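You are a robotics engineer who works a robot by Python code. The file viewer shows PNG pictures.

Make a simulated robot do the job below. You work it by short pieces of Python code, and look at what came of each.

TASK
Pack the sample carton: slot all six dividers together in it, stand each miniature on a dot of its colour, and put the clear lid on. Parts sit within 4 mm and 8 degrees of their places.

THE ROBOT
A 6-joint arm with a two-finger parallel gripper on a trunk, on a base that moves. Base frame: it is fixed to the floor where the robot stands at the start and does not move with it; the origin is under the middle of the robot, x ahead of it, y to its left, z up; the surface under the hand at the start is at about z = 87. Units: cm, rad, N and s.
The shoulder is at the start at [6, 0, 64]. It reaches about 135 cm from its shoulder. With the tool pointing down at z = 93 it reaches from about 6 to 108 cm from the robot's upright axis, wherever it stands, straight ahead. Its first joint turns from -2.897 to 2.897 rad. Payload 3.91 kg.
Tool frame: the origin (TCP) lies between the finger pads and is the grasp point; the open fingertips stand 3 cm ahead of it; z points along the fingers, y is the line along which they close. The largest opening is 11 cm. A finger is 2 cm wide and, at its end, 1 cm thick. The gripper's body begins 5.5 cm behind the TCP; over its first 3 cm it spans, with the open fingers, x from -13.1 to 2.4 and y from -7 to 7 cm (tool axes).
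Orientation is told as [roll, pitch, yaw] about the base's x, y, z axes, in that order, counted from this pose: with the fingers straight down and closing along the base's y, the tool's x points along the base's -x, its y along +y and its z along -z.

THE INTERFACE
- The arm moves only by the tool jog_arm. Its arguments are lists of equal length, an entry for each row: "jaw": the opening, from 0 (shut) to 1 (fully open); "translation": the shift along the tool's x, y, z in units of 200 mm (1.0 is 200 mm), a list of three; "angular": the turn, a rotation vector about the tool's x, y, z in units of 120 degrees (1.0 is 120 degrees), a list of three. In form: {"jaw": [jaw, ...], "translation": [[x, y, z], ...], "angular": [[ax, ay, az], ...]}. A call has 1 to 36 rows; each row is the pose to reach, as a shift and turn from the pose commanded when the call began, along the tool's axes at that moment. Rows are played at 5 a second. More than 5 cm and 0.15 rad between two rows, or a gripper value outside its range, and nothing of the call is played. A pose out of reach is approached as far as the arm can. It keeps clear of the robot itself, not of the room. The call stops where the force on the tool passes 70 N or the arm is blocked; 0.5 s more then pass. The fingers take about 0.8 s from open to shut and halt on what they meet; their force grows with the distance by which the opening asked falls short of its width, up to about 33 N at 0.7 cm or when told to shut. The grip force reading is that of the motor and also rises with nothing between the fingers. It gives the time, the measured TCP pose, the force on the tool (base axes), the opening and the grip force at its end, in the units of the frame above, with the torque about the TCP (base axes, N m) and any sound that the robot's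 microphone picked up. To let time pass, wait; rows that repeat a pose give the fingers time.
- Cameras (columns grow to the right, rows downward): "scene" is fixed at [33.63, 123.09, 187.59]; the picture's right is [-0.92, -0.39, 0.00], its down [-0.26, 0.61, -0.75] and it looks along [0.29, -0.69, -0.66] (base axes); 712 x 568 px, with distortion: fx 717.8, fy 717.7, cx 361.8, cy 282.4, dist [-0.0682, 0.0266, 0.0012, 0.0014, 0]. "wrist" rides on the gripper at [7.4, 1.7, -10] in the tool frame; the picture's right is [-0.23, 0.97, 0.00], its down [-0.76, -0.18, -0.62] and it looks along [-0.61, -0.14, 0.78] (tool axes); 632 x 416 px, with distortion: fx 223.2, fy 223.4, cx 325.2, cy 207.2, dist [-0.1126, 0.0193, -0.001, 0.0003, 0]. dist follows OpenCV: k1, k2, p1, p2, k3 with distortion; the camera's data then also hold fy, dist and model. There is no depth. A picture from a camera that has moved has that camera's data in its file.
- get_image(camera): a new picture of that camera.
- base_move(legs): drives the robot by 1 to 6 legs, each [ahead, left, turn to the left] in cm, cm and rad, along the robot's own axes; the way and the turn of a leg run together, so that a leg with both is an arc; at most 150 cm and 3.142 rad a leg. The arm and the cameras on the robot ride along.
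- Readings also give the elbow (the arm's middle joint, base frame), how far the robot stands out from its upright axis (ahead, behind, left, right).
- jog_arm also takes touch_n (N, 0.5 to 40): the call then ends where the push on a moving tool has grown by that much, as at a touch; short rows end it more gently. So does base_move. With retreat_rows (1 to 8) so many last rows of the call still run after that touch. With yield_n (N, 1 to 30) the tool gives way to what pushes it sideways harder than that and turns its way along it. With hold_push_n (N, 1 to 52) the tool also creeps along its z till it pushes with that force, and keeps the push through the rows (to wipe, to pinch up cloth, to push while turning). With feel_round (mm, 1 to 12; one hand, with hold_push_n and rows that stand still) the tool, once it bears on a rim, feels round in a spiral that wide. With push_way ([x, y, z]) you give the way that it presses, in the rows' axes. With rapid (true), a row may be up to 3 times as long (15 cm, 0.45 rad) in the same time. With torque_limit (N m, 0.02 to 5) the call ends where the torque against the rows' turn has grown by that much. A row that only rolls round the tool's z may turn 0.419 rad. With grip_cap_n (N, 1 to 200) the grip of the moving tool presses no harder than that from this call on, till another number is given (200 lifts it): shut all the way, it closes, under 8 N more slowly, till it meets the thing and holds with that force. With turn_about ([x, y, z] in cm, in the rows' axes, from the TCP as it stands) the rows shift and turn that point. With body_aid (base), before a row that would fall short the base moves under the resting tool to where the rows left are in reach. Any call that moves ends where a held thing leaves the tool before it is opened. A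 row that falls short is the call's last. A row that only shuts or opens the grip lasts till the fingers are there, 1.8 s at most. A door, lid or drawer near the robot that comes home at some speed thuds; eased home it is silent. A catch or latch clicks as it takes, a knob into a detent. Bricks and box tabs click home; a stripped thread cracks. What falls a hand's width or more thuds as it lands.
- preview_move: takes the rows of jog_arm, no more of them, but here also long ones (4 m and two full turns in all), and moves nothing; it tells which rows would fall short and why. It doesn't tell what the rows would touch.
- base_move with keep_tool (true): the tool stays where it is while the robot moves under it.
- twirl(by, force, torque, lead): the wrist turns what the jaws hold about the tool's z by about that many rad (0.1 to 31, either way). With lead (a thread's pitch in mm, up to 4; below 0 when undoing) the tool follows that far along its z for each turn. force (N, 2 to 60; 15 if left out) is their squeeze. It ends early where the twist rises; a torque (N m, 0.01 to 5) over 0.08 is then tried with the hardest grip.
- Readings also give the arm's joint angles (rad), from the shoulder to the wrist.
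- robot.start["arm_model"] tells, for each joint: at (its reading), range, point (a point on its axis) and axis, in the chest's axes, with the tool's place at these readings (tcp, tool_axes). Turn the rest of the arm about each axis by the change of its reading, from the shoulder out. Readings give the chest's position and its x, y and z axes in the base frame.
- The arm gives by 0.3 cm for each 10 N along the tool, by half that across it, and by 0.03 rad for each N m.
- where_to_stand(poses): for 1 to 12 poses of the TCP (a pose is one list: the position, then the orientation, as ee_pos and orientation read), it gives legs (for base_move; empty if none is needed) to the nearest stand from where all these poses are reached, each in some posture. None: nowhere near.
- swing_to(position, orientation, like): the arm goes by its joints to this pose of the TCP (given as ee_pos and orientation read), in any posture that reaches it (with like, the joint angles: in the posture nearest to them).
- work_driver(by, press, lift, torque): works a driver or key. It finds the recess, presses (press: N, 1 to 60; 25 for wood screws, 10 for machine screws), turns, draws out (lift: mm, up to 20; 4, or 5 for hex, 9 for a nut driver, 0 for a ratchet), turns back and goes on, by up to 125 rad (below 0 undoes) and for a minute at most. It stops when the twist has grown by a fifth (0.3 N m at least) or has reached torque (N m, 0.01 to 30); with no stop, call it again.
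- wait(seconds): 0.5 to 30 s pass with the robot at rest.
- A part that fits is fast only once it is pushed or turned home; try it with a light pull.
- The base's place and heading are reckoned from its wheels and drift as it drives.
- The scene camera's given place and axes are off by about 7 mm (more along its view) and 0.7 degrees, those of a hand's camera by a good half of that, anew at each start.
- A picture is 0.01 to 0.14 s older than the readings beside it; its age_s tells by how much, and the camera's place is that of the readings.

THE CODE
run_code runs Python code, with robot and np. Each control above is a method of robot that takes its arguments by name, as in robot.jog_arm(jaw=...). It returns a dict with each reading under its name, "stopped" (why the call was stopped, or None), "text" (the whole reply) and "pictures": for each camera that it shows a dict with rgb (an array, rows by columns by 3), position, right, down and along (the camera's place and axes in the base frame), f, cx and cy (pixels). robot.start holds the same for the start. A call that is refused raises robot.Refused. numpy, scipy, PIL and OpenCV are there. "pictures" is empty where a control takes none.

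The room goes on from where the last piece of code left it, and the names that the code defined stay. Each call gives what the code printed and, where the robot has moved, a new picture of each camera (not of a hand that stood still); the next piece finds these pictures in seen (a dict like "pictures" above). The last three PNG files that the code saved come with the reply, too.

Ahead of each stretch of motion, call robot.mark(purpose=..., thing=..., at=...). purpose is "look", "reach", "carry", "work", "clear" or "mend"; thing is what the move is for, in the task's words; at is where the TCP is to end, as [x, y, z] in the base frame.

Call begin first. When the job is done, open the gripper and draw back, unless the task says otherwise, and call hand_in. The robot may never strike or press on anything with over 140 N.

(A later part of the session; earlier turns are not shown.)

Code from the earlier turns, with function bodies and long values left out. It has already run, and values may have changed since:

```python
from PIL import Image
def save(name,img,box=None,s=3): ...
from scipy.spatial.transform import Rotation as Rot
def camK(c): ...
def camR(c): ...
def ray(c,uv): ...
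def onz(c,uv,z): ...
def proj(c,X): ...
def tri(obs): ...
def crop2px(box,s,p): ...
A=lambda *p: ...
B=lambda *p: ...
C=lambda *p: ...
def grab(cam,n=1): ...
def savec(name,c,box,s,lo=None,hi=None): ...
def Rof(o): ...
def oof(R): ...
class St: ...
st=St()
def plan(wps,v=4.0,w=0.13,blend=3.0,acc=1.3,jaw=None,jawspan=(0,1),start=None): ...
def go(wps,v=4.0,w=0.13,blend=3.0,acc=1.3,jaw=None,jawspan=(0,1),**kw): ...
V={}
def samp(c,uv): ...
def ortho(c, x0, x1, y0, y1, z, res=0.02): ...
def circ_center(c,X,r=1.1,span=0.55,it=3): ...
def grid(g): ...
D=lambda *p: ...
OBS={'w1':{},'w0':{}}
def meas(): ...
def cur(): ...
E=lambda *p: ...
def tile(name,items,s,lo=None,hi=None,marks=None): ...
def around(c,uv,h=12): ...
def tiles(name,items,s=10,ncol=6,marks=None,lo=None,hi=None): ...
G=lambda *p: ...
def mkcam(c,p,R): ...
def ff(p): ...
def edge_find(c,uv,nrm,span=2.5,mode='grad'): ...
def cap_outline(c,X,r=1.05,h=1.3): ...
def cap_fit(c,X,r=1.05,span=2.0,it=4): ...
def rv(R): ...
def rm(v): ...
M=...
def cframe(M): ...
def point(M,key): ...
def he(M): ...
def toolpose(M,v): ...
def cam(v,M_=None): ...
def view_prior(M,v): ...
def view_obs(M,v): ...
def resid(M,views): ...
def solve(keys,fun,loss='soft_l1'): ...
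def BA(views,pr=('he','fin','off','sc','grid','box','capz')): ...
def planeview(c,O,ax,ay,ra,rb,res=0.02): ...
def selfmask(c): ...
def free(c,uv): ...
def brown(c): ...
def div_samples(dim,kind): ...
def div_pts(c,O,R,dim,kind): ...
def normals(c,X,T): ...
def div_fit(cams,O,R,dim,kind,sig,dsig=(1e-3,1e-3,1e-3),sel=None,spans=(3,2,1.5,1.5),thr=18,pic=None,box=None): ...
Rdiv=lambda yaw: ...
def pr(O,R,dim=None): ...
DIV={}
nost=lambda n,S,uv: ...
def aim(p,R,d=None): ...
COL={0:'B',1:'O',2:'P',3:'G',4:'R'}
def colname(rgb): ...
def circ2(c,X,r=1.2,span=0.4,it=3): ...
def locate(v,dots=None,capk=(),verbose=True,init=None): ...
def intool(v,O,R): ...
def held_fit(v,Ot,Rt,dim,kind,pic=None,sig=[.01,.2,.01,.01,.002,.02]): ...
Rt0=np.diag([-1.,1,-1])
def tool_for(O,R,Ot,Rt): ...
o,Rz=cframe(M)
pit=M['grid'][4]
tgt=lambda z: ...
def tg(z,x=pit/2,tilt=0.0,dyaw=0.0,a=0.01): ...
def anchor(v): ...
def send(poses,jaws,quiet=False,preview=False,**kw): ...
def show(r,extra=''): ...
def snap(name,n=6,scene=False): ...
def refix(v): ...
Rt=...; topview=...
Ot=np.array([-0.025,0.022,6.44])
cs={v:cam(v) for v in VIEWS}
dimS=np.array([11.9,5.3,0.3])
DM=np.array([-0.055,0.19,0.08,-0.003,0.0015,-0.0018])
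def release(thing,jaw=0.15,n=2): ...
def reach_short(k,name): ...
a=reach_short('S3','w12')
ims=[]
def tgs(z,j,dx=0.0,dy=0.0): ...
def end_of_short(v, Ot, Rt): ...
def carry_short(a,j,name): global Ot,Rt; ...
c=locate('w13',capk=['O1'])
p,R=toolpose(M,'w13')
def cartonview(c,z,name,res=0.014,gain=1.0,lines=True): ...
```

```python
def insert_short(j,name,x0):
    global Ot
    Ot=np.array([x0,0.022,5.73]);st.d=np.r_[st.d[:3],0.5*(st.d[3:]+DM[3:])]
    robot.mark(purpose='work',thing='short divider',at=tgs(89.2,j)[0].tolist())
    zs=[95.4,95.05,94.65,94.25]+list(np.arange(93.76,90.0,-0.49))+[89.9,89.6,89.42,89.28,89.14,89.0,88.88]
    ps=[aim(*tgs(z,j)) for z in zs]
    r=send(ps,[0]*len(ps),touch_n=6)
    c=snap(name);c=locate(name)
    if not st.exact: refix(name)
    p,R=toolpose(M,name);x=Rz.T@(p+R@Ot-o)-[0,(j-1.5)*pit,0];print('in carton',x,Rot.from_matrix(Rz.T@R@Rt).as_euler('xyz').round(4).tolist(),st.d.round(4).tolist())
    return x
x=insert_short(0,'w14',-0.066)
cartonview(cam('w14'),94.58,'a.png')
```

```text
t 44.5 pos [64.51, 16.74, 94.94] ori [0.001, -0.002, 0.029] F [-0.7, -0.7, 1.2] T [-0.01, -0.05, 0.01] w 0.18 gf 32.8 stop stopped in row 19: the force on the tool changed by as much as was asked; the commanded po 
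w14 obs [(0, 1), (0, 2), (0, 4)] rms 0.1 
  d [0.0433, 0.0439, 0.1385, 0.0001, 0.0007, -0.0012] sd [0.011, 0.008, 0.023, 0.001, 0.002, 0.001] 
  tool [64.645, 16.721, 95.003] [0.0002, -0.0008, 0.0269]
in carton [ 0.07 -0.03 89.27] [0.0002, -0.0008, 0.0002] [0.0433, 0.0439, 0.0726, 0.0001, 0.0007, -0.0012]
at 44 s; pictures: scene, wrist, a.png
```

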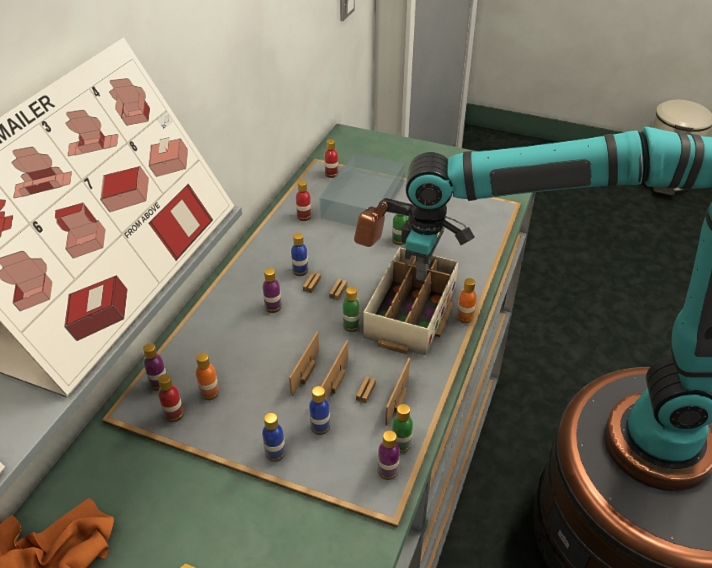

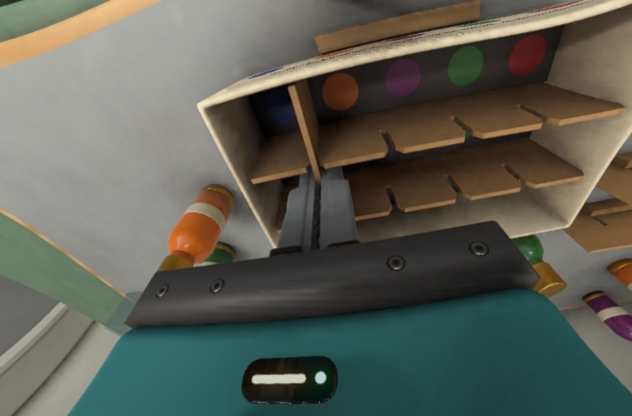

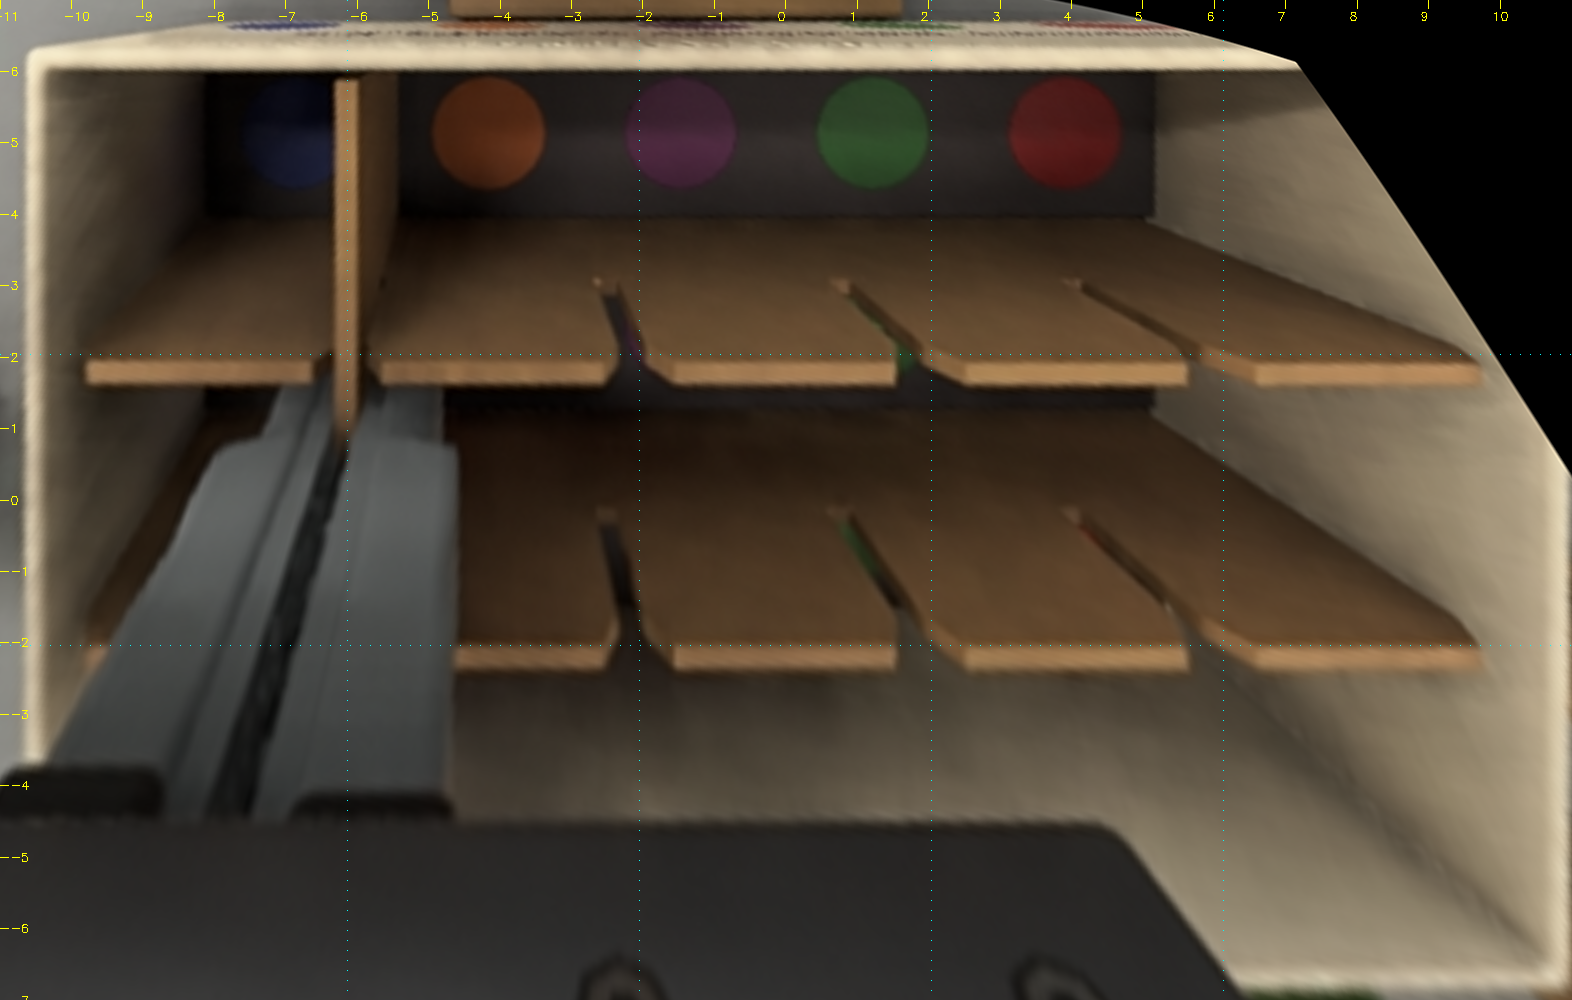

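```python
DM0=np.array([0.02,0.06,0.08,0.001,0.001,-0.001])
def reach_short(k,name):
    O2,R2,_=DIV[k];O2=np.r_[O2[:2],88.15];R2=Rdiv(np.pi/2+0.0267);ya=[0,0,np.pi/2+0.0267];p,R=cur();st.d=DM.copy()
    robot.mark(purpose='reach',thing='short divider',at=[O2[0],O2[1],93.9])
    r=go([(np.r_[p[:2],101.3],R),aim([O2[0],O2[1],101],ya),aim([O2[0],O2[1],93.9],ya)],v=3.8,w=0.135,blend=[1.3,1.5],jaw=0.17)
    c=snap(name,scene=True);c=locate(name,dots=[])
    q=div_fit([c],O2,R2,dimS,'S',[.2,.3,.03,.01,.002,.02],sel=lambda n,S,uv:nost(n,S,uv)&(uv[:,1]<160),spans=(4,3,2,1.5));a=intool(name,*q[:2]);pr(*a)
    return a
def carry_short(a,j,name):
    global Ot,Rt
    p,R=cur();sh=R@np.array([0,np.clip(a[0][1]-0.022,-0.3,0.3),0])
    r=send([(p+sh,R)]*3,[0,0,0])
    assert 0.0<=r['gripper_width']<0.6 and r['grasp_force']>10
    Ot=np.array([a[0][0],0.022,5.73]);Rt=Rt0.copy();st.d=DM0.copy()
    robot.mark(purpose='carry',thing='short divider',at=tgs(89.2,j)[0].tolist())
    p,R=cur()
    r=go([(np.r_[p[:2],CARRYZ],R),aim(*tgs(CARRYZ-5.73,j)),aim(*tgs(95.6,j))],v=3.8,w=0.135,blend=[1.3,1.5])
    c=snap(name);c=locate(name)
    Ot2,Rt2=held_fit(name,Ot,Rt,dimS,'S',sig=[.2,.2,.01,.01,.002,.02])
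    p,R=toolpose(M,name);print('in carton',Rz.T@(p+R@Ot2-o)-[0,(j-1.5)*pit,0],Rot.from_matrix(Rz.T@R@Rt2).as_euler('xyz').round(4).tolist())
    cartonview(c,94.58,'a.png')
    return Ot2[0]
CARRYZ=103.3
release('short divider')
a=reach_short('S4','w15')
assert abs(a[0][0])<0.4 and abs(a[0][1])<0.3
x0=carry_short(a,1,'w16')
```

```text
t 45.2 pos [64.51, 16.76, 94.9] ori [-0.001, 0.0, 0.029] F [0.4, 0.1, 0.1] T [0.0, 0.0, 0.01] w 1.69 gf 0.0 stop  
   mean force [-0.04, -0.41, 0.44]
t 49.4 pos [58.86, 45.67, 93.93] ori [0.0, -0.002, 1.597] F [-0.7, 0.0, -0.7] T [0.0, 0.02, 0.01] w 1.77 gf 0.1 stop  
w15 obs [] rms None 
  d [-0.1092, 0.2173, 0.0768, -0.0021, 0.001, -0.0029] sd [0.065, 0.059, 0.057, 0.001, 0.001, 0.001] 
  tool [58.856, 45.639, 93.897] [-0.0005, -0.0008, 1.5964]
n [32] med 0.21 sd [0.012, 0.031, 0.03, 0.002, 0.002, 0.006, 0.001, 0.001, 0.001]
O [-0.07, -0.032, 5.748] rpy [3.1395, -0.0006, -3.1354] 
t 50.3 pos [58.84, 45.56, 93.96] ori [0.0, -0.002, 1.597] F [-0.2, 0.3, 1.0] T [0.04, 0.0, 0.01] w 0.16 gf 33.3 stop  
   mean force [-0.38, -0.33, 1.19]
t 54.2 pos [64.23, 20.9, 101.46] ori [0.002, 0.001, 0.029] F [-0.5, -0.2, 0.2] T [0.03, -0.01, 0.03] w 0.16 gf 33.1 stop  
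w16 obs [(0, 2), (0, 3), (0, 4)] rms 0.35 
  d [-0.0571, 0.0381, 0.1255, 0.0011, 0.0023, 0.0004] sd [0.018, 0.019, 0.032, 0.001, 0.001, 0.001] 
  tool [64.392, 20.816, 101.375] [0.0001, 0.0012, 0.0281]
n [24] med 0.11 sd [0.015, 0.022, 0.01, 0.002, 0.002, 0.005, 0.001, 0.001, 0.001]
O [-0.04, 0.029, 5.73] rpy [-3.1399, 0.0004, -3.14] 
in carton [-0.12 -0.01 95.65] [0.0018, 0.0008, -0.0002]
at 54 s; pictures: scene, wrist, a.png
```

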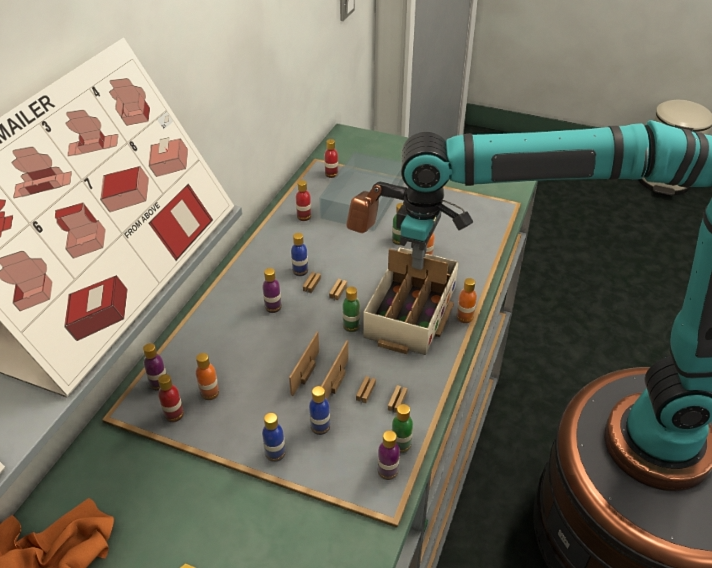

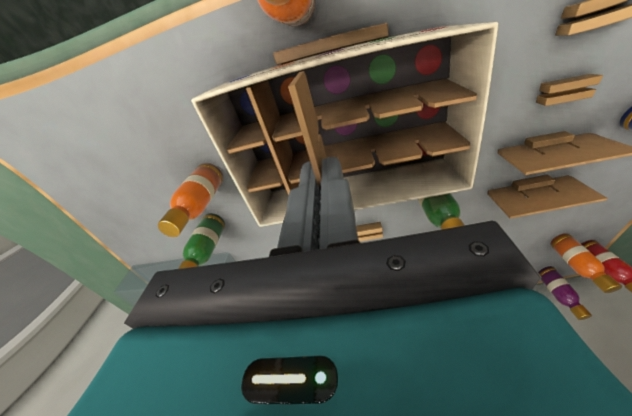

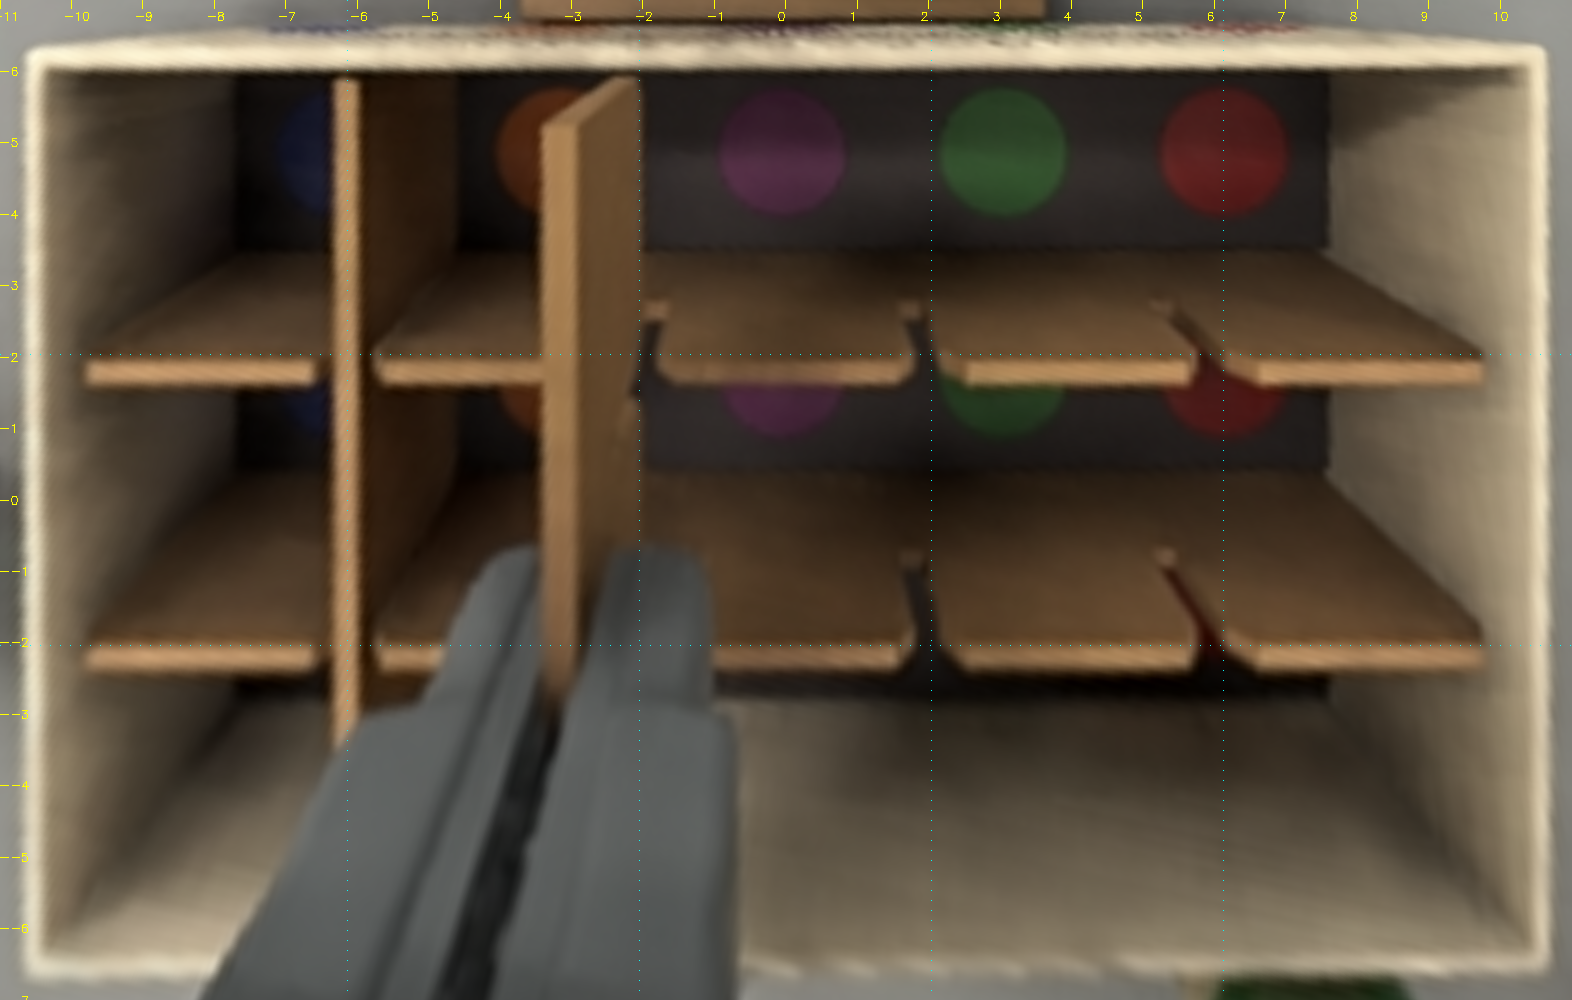

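```python
def insert_short(j,name,x0):
    global Ot
    Ot=np.array([x0,0.022,5.73]);st.d=np.r_[st.d[:3]+[0.04,-0.01,0],0.5*(st.d[3:]+DM0[3:])]
    robot.mark(purpose='work',thing='short divider',at=tgs(89.2,j)[0].tolist())
    zs=[95.4,95.05,94.65,94.25]+list(np.arange(93.76,90.0,-0.49))+[89.9,89.6,89.42,89.28,89.14,89.0,88.88]
    ps=[aim(*tgs(z,j)) for z in zs]
    r=send(ps,[0]*len(ps),touch_n=6)
    c=snap(name);c=locate(name)
    if not st.exact: refix(name)
    p,R=toolpose(M,name);x=Rz.T@(p+R@Ot-o)-[0,(j-1.5)*pit,0];print('in carton',x,Rot.from_matrix(Rz.T@R@Rt).as_euler('xyz').round(4).tolist(),st.d.round(4).tolist())
    return x
x=insert_short(1,'w17',x0)
cartonview(cam('w17'),94.58,'b.png')
```

```text
t 58.5 pos [64.33, 20.99, 95.14] ori [0.001, 0.0, 0.029] F [0.0, -0.1, 1.6] T [-0.05, -0.09, -0.03] w 0.16 gf 33.3 stop stopped in row 19: the force on the tool changed by as much as was asked; the commanded po 
w17 obs [(0, 3), (0, 4)] rms 0.21 
  d [0.0054, 0.0707, 0.0842, 0.0006, 0.0017, 0.0013] sd [0.015, 0.016, 0.037, 0.001, 0.001, 0.001] 
  tool [64.522, 20.881, 95.099] [-0.0004, 0.0001, 0.0282]
in carton [ 0.02  0.04 89.37] [-0.0004, 0.0001, 0.0016] [0.0054, 0.0707, 0.0726, 0.0006, 0.0017, 0.0013]
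at 58 s; pictures: scene, wrist, b.png
```

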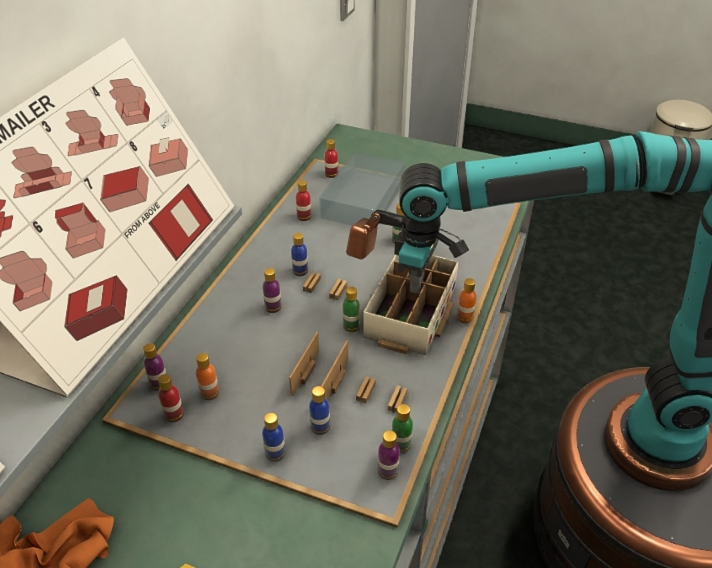

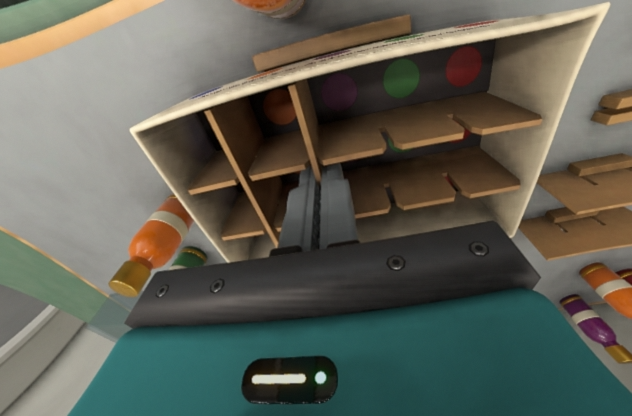

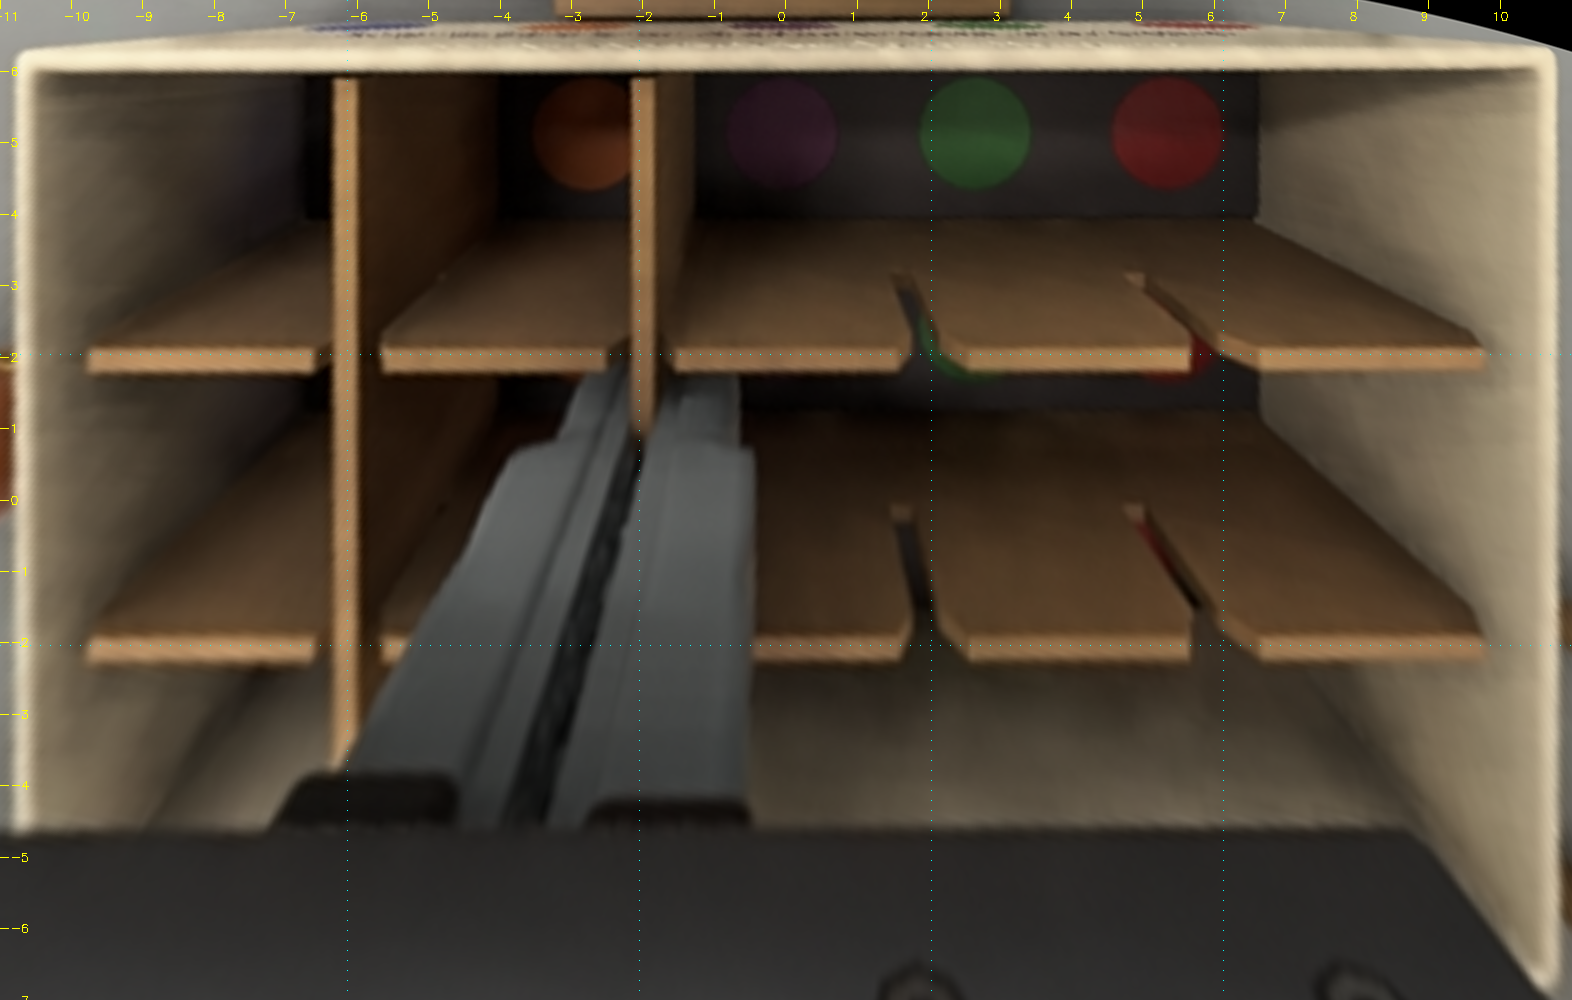

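```python
M['rim']=np.array([6.36,10.44,94.92,0.3,0.0,0.0])  # outer half width, half length, z, wall, centre offset
EOBS={}
def rimpts(M,K):
    # K rows: axis(0: long walls at +-x, 1: end walls), sign, inner, t
    o_,Rz_=cframe(M);b=M['rim'];h=np.where(K[:,0]==0,b[0],b[1])-K[:,2]*b[3]
    x=np.where(K[:,0]==0,K[:,1]*h,K[:,3])+b[4];y=np.where(K[:,0]==0,K[:,3],K[:,1]*h)+b[5]
    return o_+np.c_[x,y,0*x+b[2]]@Rz_.T
def rim_obs(v,span=2.0,extra=None):
    c=cam(v);o_,Rz_=cframe(M);q=Rz_.T@(c['position']-o_);K=[]
    for ax in(0,1):
        for sg in(-1,1):
            h=M['rim'][ax];dist=sg*q[ax]-h
            ts=np.arange(-9.6,9.7,0.6) if ax==0 else np.arange(-5.4,5.5,0.6)
            if dist>-0.3: K+=[(ax,sg,1,t) for t in ts]
            if dist<0: K+=[(ax,sg,0,t) for t in ts]
    K=np.array(K,float);X=rimpts(M,K);T=np.where(K[:,:1]==0,Rz_[:,1],Rz_[:,0]);N=np.where(K[:,:1]==0,Rz_[:,0],Rz_[:,1])*(K[:,1]*(1-2*K[:,2]))[:,None]
    Y=(X-c['position'])@camR(c);front=(Y[:,2]>1)&(np.hypot(Y[:,0],Y[:,1])<2.2*Y[:,2])
    uv,n=normals(c,X,T);n*=np.sign(((proj(c,X+0.01*N)-uv)*n).sum(1))[:,None];ok=front.copy();ok[front]&=free(c,uv[front])
    uv[~ok]=50
    off,sg=edge_find(c,uv,n,span);tg_=uv+n*off[:,None]
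    ins=samp(c,tg_-n*1.3);out=samp(c,tg_+n*2.0)
    ok&=(sg>35)&(ins[:,2]>120)&(ins[:,0]>ins[:,2]+12)&(ins[:,0]<ins[:,2]+70)&(ins.sum(1)>out.sum(1)+70)
    if extra is not None: ok&=extra(uv)
    EOBS[v]=(K[ok],tg_[ok],n[ok])
def rim_res(M,v):
    if v not in EOBS or len(EOBS[v][0])==0: return np.zeros(0)
    K,tg_,n=EOBS[v];return ((proj(cam(v,M),rimpts(M,K))-tg_)*n).sum(1)/0.45
_resid=resid
def resid(M,views):
    return np.concatenate([_resid(M,views),M['rim'][4:]/0.03]+[rim_res(M,v) for v in views])
VIEWS=['s0','w0','w1','w2','w3','w5','w6','w10','w11','w13','w14','w16']
for v in('w6','w10','w11','w13','w14','w16'): V[v]['usecmd']=False
for v in VIEWS[1:]: rim_obs(v)
import time;t0=time.time()
BA(VIEWS,pr=('he','fin','off','sc','grid','box','capz','rim'));print(time.time()-t0)
for v in VIEWS[1:]:
    e=rim_res(M,v)*0.45;K=EOBS[v][0];print(v,len(e),{(int(a),int(b),int(i)):round(float(np.median(e[(K[:,0]==a)&(K[:,1]==b)&(K[:,2]==i)])),2) for a,b,i in set(map(tuple,K[:,:3]))})
```

```text
rms 0.472640862690198
he [-0.2528, 0.1463, 0.0869, 0.002, -0.0002, 0.0004] +- [0.029, 0.02, 0.072, 0.001, 0.001, 0.002]
fin [0.9684, 3.0022, 0.1222] +- [0.013, 0.049, 0.019]
off [-0.0555, 0.1883, 0.0907, -0.0024, 0.0008, -0.0022] +- [0.045, 0.046, 0.045, 0.002, 0.002, 0.002]
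sc [-0.2724, 0.6494, 1.1956, 0.0054, 0.0053, -0.0029] +- [0.231, 0.228, 0.263, 0.001, 0.001, 0.002]
grid [64.4672, 22.9657, 89.092, 0.0272, 4.098] +- [0.031, 0.034, 0.086, 0.002, 0.007]
box [6.4006, 10.4788, 94.8422, -0.0181, 0.0225] +- [0.017, 0.024, 0.085, 0.012, 0.014]
capz [97.6403] +- [0.081]
('v', 'w0') [0.0007, 0.1669, 0.0269, -0.0007, -0.0007, -0.0014] +- [0.048, 0.049, 0.048, 0.001, 0.001, 0.001]
('v', 'w1') [-0.0701, 0.155, 0.1235, -0.003, 0.0023, -0.0041] +- [0.032, 0.031, 0.034, 0.001, 0.001, 0.001]
('v', 'w2') [-0.1001, 0.2136, 0.0887, -0.0042, 0.0013, -0.0011] +- [0.037, 0.036, 0.03, 0.001, 0.001, 0.001]
('v', 'w3') [-0.0523, 0.2031, 0.0754, -0.0027, -0.0004, -0.0024] +- [0.037, 0.035, 0.03, 0.001, 0.001, 0.001]
('v', 'w5') [-0.0629, 0.2312, 0.1535, -0.0035, 0.0024, -0.0039] +- [0.03, 0.031, 0.027, 0.001, 0.001, 0.001]
('v', 'w6') [-0.072, 0.2302, 0.0924, -0.0024, -0.002, 0.0008] +- [0.029, 0.031, 0.028, 0.001, 0.001, 0.001]
('v', 'w10') [-0.0828, 0.225, 0.169, -0.0041, 0.0042, -0.0032] +- [0.032, 0.034, 0.028, 0.001, 0.001, 0.001]
('v', 'w11') [-0.0831, 0.1727, -0.0107, -0.0032, 0.0068, -0.0024] +- [0.03, 0.032, 0.029, 0.001, 0.001, 0.001]
('v', 'w13') [-0.0794, 0.1147, 0.1095, 0.0034, 0.0018, -0.001] +- [0.033, 0.035, 0.029, 0.001, 0.001, 0.001]
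('v', 'w14') [-0.0347, 0.1024, 0.1477, -0.0008, -0.0003, -0.0013] +- [0.032, 0.034, 0.031, 0.001, 0.001, 0.001]
('v', 'w16') [-0.1256, 0.0888, 0.1537, 0.0019, 0.0025, -0.0003] +- [0.034, 0.038, 0.028, 0.001, 0.001, 0.001]
rim [6.4016, 10.4972, 94.8342, 0.3074, -0.0035, 0.0112] +- [0.012, 0.019, 0.082, 0.008, 0.003, 0.004]
s0 obs rms 0.5 []
w0 obs rms 0.65 []
w1 obs rms 0.52 []
w2 obs rms 0.48 []
w3 obs rms 0.54 []
w5 obs rms 0.43 []
w6 obs rms 1.12 [('dot', (2, 1))]
w10 obs rms 0.75 []
w11 obs rms 0.88 []
w13 obs rms 0.55 []
w14 obs rms 0.51 []
w16 obs rms 0.8 []
7.315434694290161
w0 81 {(1, -1, 1): -0.01, (1, 1, 0): -0.15, (0, -1, 1): -0.03, (0, 1, 0): -0.09}
w1 86 {(1, 1, 0): -0.19, (1, -1, 1): 0.07, (0, -1, 0): 0.04, (0, 1, 0): 0.0}
w2 75 {(0, -1, 0): -0.04, (1, 1, 0): -0.06, (0, 1, 1): 0.06}
w3 27 {(1, 1, 0): -0.17, (0, 1, 1): 0.06}
w5 55 {(1, -1, 0): 0.07, (1, 1, 0): -0.23, (0, -1, 0): -0.03, (0, 1, 0): 0.06}
w6 40 {(0, -1, 0): 0.01, (0, 1, 0): 0.22}
w10 64 {(1, -1, 0): 0.06, (1, 1, 0): -0.45, (0, -1, 0): -0.09, (0, 1, 0): 0.04}
w11 45 {(1, -1, 0): 0.08, (0, -1, 0): -0.04, (0, 1, 0): -0.02}
w13 81 {(1, -1, 0): -0.02, (1, 1, 0): 0.16, (0, -1, 1): -0.01, (0, 1, 0): -0.03}
w14 57 {(1, -1, 0): 0.0, (1, 1, 0): -0.05, (0, -1, 1): -0.08, (0, 1, 0): -0.16}
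w16 79 {(1, -1, 0): -0.09, (1, 1, 0): 0.18, (0, -1, 1): -0.02, (0, 1, 0): -0.1}
at 58 s; pictures: none, as the robot has not moved
```

```python
def locate(v,dots=None,capk=(),verbose=True,init=None,rim=True):
    M['v',v]=(st.d.copy() if init is None else init);OBS[v]={};EOBS.pop(v,None)
    solve([('v',v)],lambda m:view_prior(m,v))
    for rep in range(3):
        c=cam(v);OBS[v]={}
        for i in range(3):
            for j in range(5):
                if dots is not None and (i,j) not in dots: continue
                X=point(M,('dot',(i,j)));uv=proj(c,X)
                if not free(c,uv[None])[0] or (X-c['position'])@c['along']<3: continue
                if colname(samp(c,uv[None])[0])!=COL[j]: continue
                q=circ2(c,X)
                if q is None or abs(q[1]-1.19)>0.07 or q[2]>0.03 or q[3]<0.7: continue
                OBS[v]['dot',(i,j)]=proj(c,q[0])
        for k in capk:
            X,r_,e=cap_fit(c,point(M,('cap',k)),r=1.0,span=3 if rep==0 else 2)
            if abs(r_-1)<0.08 and e<0.5: OBS[v]['cap',k]=proj(c,X)
        if rim: rim_obs(v,(3.5,2,1.5)[rep])
        s,sd=solve([('v',v)],lambda m:np.r_[view_prior(m,v),view_obs(m,v),rim_res(m,v)],loss='cauchy' if rep else 'soft_l1')
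    e=view_obs(M,v);e2=rim_res(M,v);p,R=toolpose(M,v)
    if verbose: print(v,'obs',[k[1] for k in OBS[v]],'rms',np.sqrt(np.mean(e**2)).round(2) if len(e) else None,'rim',len(e2),np.median(np.abs(e2)).round(2) if len(e2) else None,'\n  d',np.round(M['v',v],4).tolist(),'sd',np.round(sd['v',v][:3],3).tolist(),'tool',np.round(p,3).tolist(),np.round(oof(R),4).tolist())
    st.d=M['v',v].copy();return cam(v)
o,Rz=cframe(M);pit=M['grid'][4];cyaw=M['grid'][3];ZD=M['grid'][2];ZM=88.04
held_fit('w16',np.array([-0.04,0.0,5.83]),Rt0,dimS,'S',sig=[.2,.2,.1,.01,.002,.02]);held_fit('w13',np.array([-0.04,0.0,5.83]),Rt0,dimS,'S',sig=[.2,.2,.1,.01,.002,.02])
c=locate('w17',init=M['v','w17']);refix('w17')
DM=np.array([-0.07,0.21,0.1,-0.003,0.0015,-0.0018]);DM0=np.array([-0.06,0.1,0.11,0.001,0.001,-0.001])
HY=0.0;HZ=5.84
def reach_short(k,name):
    O2,R2,_=DIV[k];O2=np.r_[O2[:2]+[0,0.1],ZM];R2=Rdiv(np.pi/2+0.0267);ya=[0,0,np.pi/2+0.0267];p,R=cur();st.d=DM.copy()
    robot.mark(purpose='reach',thing='short divider',at=[O2[0],O2[1],93.9])
    r=go([(np.r_[p[:2],101.3],R),aim([O2[0],O2[1],101],ya),aim([O2[0],O2[1],93.88],ya)],v=3.8,w=0.135,blend=[1.3,1.5],jaw=0.17)
    c=snap(name,scene=True);c=locate(name,dots=[],rim=False)
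    q=div_fit([c],O2,R2,dimS,'S',[.2,.3,.03,.01,.002,.02],sel=lambda n,S,uv:nost(n,S,uv)&(uv[:,1]<160),spans=(4,3,2,1.5));a=intool(name,*q[:2]);pr(*a)
    return a
def carry_short(a,j,name):
    global Ot,Rt
    p,R=cur();sh=R@np.array([0,np.clip(a[0][1]-HY,-0.3,0.3),0])
    r=send([(p+sh,R)]*3,[0,0,0])
    assert 0.0<=r['gripper_width']<0.6 and r['grasp_force']>10
    Ot=np.array([a[0][0],HY,HZ]);Rt=Rt0.copy();st.d=DM0.copy()
    robot.mark(purpose='carry',thing='short divider',at=tgs(ZD,j)[0].tolist())
    p,R=cur()
    r=go([(np.r_[p[:2],CARRYZ],R),aim(*tgs(CARRYZ-HZ,j)),aim(*tgs(95.5,j))],v=3.8,w=0.135,blend=[1.3,1.5])
    c=snap(name);c=locate(name)
    Ot2,Rt2=held_fit(name,Ot,Rt,dimS,'S',sig=[.2,.2,.01,.01,.002,.02])
    p,R=toolpose(M,name);print('in carton',Rz.T@(p+R@Ot2-o)-[0,(j-1.5)*pit,0],Rot.from_matrix(Rz.T@R@Rt2).as_euler('xyz').round(4).tolist())
    cartonview(c,94.48,'a.png')
    return Ot2[0]
def insert_short(j,name,x0):
    global Ot
    Ot=np.array([x0,HY,HZ]);st.d=np.r_[st.d[:3]+[0.04,0,0],0.5*(st.d[3:]+DM0[3:])]
    robot.mark(purpose='work',thing='short divider',at=tgs(ZD,j)[0].tolist())
    zs=np.array([95.4,95.05,94.65,94.25]+list(np.arange(93.76,90.0,-0.49))+[89.9,89.6,89.42,89.28,89.14,89.0,88.88])-0.1
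    ps=[aim(*tgs(z,j)) for z in zs]
    r=send(ps,[0]*len(ps),touch_n=6)
    c=snap(name);c=locate(name)
    if not st.exact: refix(name)
    p,R=toolpose(M,name);x=Rz.T@(p+R@Ot-o)-[0,(j-1.5)*pit,0];print('in carton',x,Rot.from_matrix(Rz.T@R@Rt).as_euler('xyz').round(4).tolist(),st.d.round(4).tolist())
    return x
# third one: from (70.8,46) to (64.4,25); keep its foot above the green miniature's cap
CARRYZ=104.6
release('short divider')
a=reach_short('S2','w18')
assert abs(a[0][0])<0.4 and abs(a[0][1])<0.3
x0=carry_short(a,2,'w19')
```

```text
n [25] med 0.1 sd [0.017, 0.024, 0.099, 0.003, 0.002, 0.005, 0.001, 0.001, 0.001]
O [-0.08, 0.019, 5.835] rpy [-3.1382, 0.0004, -3.1411] 
n [33] med 0.12 sd [0.015, 0.023, 0.104, 0.003, 0.002, 0.005, 0.001, 0.001, 0.001]
O [-0.104, 0.017, 5.81] rpy [-3.1377, -0.0006, 3.1411] 
w17 obs [(0, 3), (0, 4)] rms 1.39 rim 67 0.24 
  d [-0.0894, 0.1179, 0.0945, 0.0026, 0.001, -0.0004] sd [0.003, 0.014, 0.007] tool [64.427, 20.928, 95.109] [0.0016, -0.0007, 0.0266]
t 59.0 pos [64.34, 21.03, 95.1] ori [0.001, 0.0, 0.029] F [0.8, -0.3, 0.1] T [0.01, 0.01, -0.02] w 1.68 gf 0.0 stop  
   mean force [-0.29, -0.03, 0.36]
t 63.4 pos [70.68, 46.07, 93.9] ori [0.003, -0.002, 1.604] F [-1.2, -0.1, 0.8] T [-0.04, 0.01, 0.0] w 1.76 gf 0.1 stop  
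w18 obs [] rms None rim 0 None 
  d [-0.0872, 0.1864, 0.0919, -0.0026, 0.0025, 0.0034] sd [0.063, 0.058, 0.058] tool [70.77, 46.101, 93.872] [0.001, -0.0004, 1.6026]
n [32] med 0.17 sd [0.011, 0.029, 0.03, 0.002, 0.002, 0.006, 0.001, 0.001, 0.001]
O [-0.01, -0.144, 5.832] rpy [3.1408, -0.0003, -3.13] 
t 64.1 pos [70.93, 46.05, 93.82] ori [0.003, -0.001, 1.594] F [-0.2, -0.1, 0.3] T [0.01, 0.04, 0.01] w 0.18 gf 33.3 stop  
   mean force [-0.33, -0.82, 1.08]
t 68.2 pos [64.44, 25.09, 101.34] ori [-0.001, 0.004, 0.027] F [-0.4, -0.5, -0.3] T [-0.01, 0.0, 0.01] w 0.18 gf 33.4 stop  
w19 obs [(0, 3), (0, 4)] rms 1.19 rim 83 0.18 
  d [-0.0457, 0.1915, 0.0936, 0.0006, 0.0041, -0.0009] sd [0.009, 0.016, 0.012] tool [64.416, 25.105, 101.324] [-0.0003, 0.0031, 0.0272]
n [33] med 0.14 sd [0.011, 0.019, 0.01, 0.002, 0.002, 0.004, 0.001, 0.001, 0.001]
O [-0.035, 0.014, 5.84] rpy [-3.1377, -0.0007, -3.1414] 
in carton [ 0.02  0.1  95.48] [0.0036, 0.0038, -0.0001]
at 68 s; pictures: scene, wrist, a.png
```

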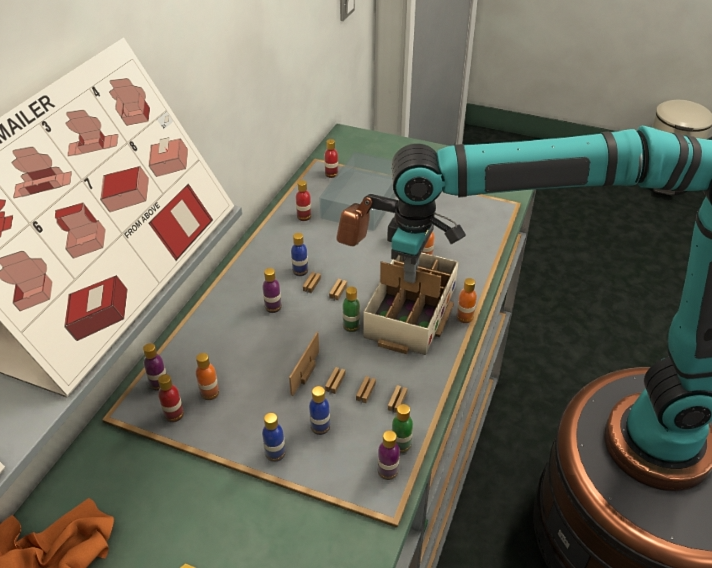

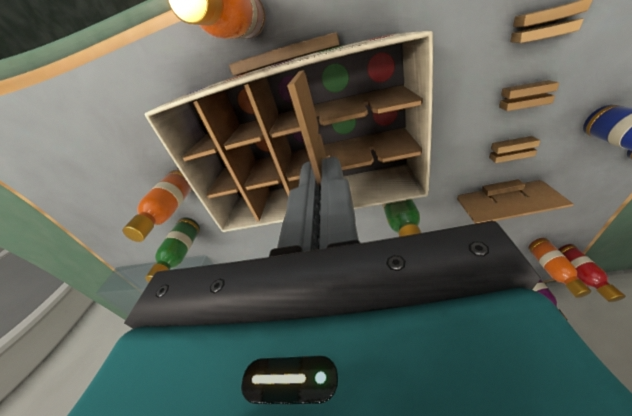

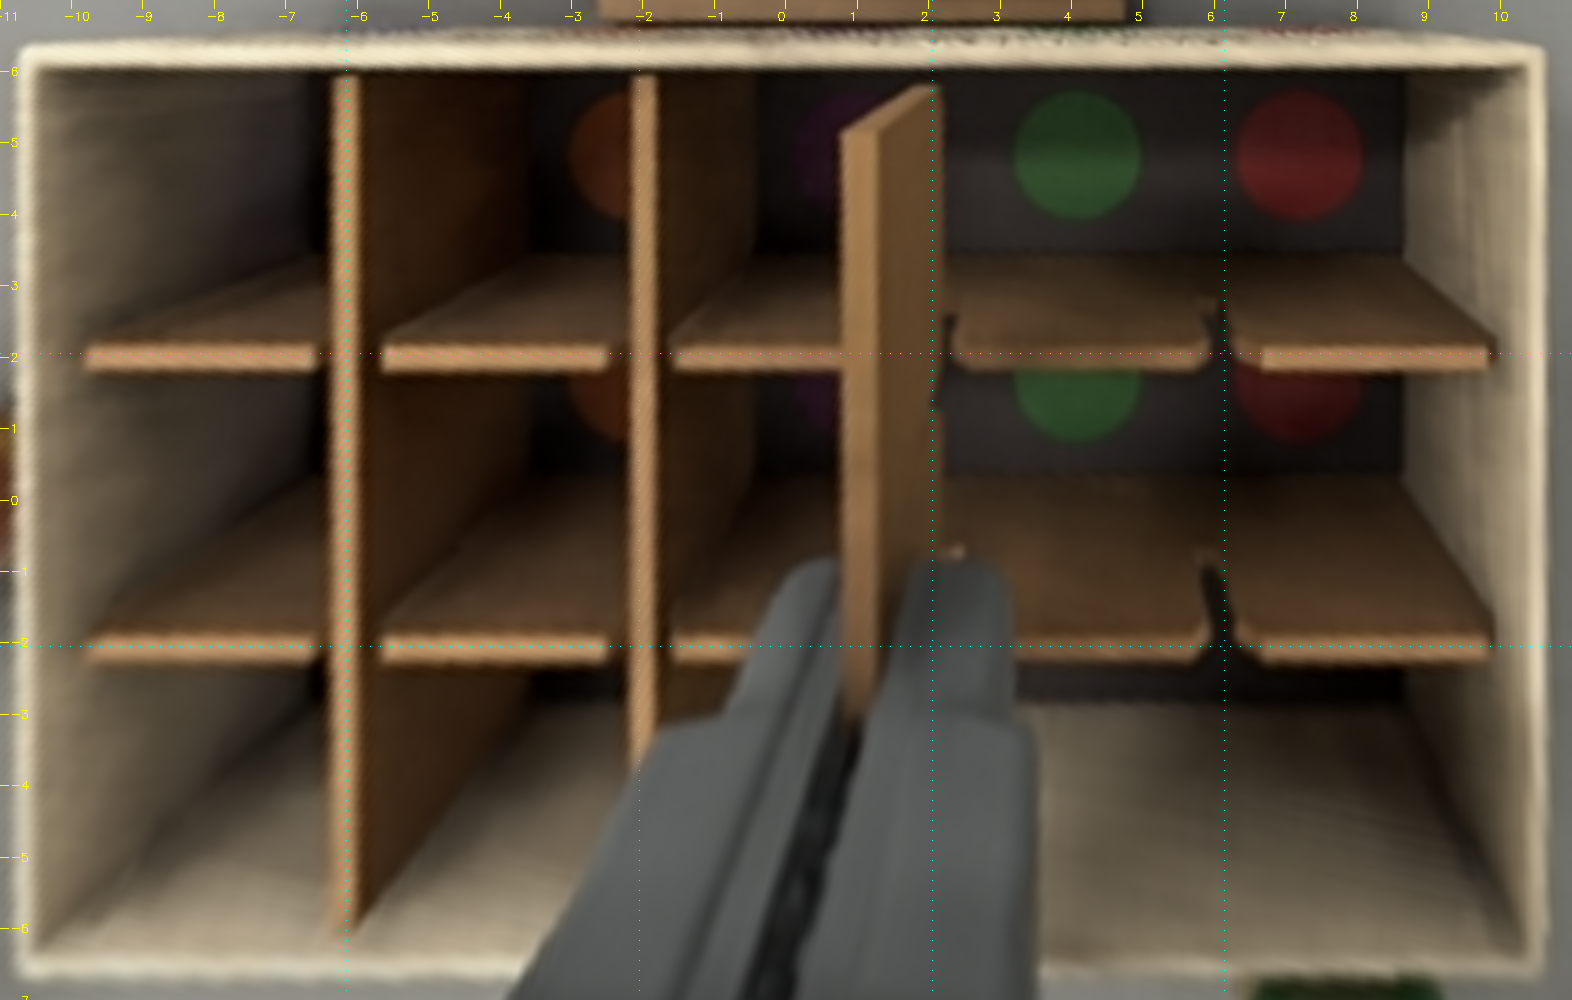

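```python
st.d[1]-=0.04
x=insert_short(2,'w20',x0)
cartonview(cam('w20'),94.48,'b.png')
```

```text
t 72.7 pos [64.18, 24.94, 95.21] ori [-0.002, 0.0, 0.03] F [-0.4, -0.6, 2.2] T [-0.04, -0.04, -0.02] w 0.18 gf 33.2 stop stopped in row 19: the force on the tool changed by as much as was asked; the commanded po 
w20 obs [] rms None rim 63 0.13 
  d [-0.0969, 0.1911, -0.0808, -0.0012, 0.003, -0.0001] sd [0.003, 0.014, 0.011] tool [64.285, 25.053, 95.036] [-0.002, 0.0005, 0.028]
in carton [-0.09  0.03 89.2 ] [-0.002, 0.0005, 0.0008] [-0.0969, 0.1911, 0.0907, -0.0012, 0.003, -0.0001]
at 73 s; pictures: scene, wrist, b.png
```

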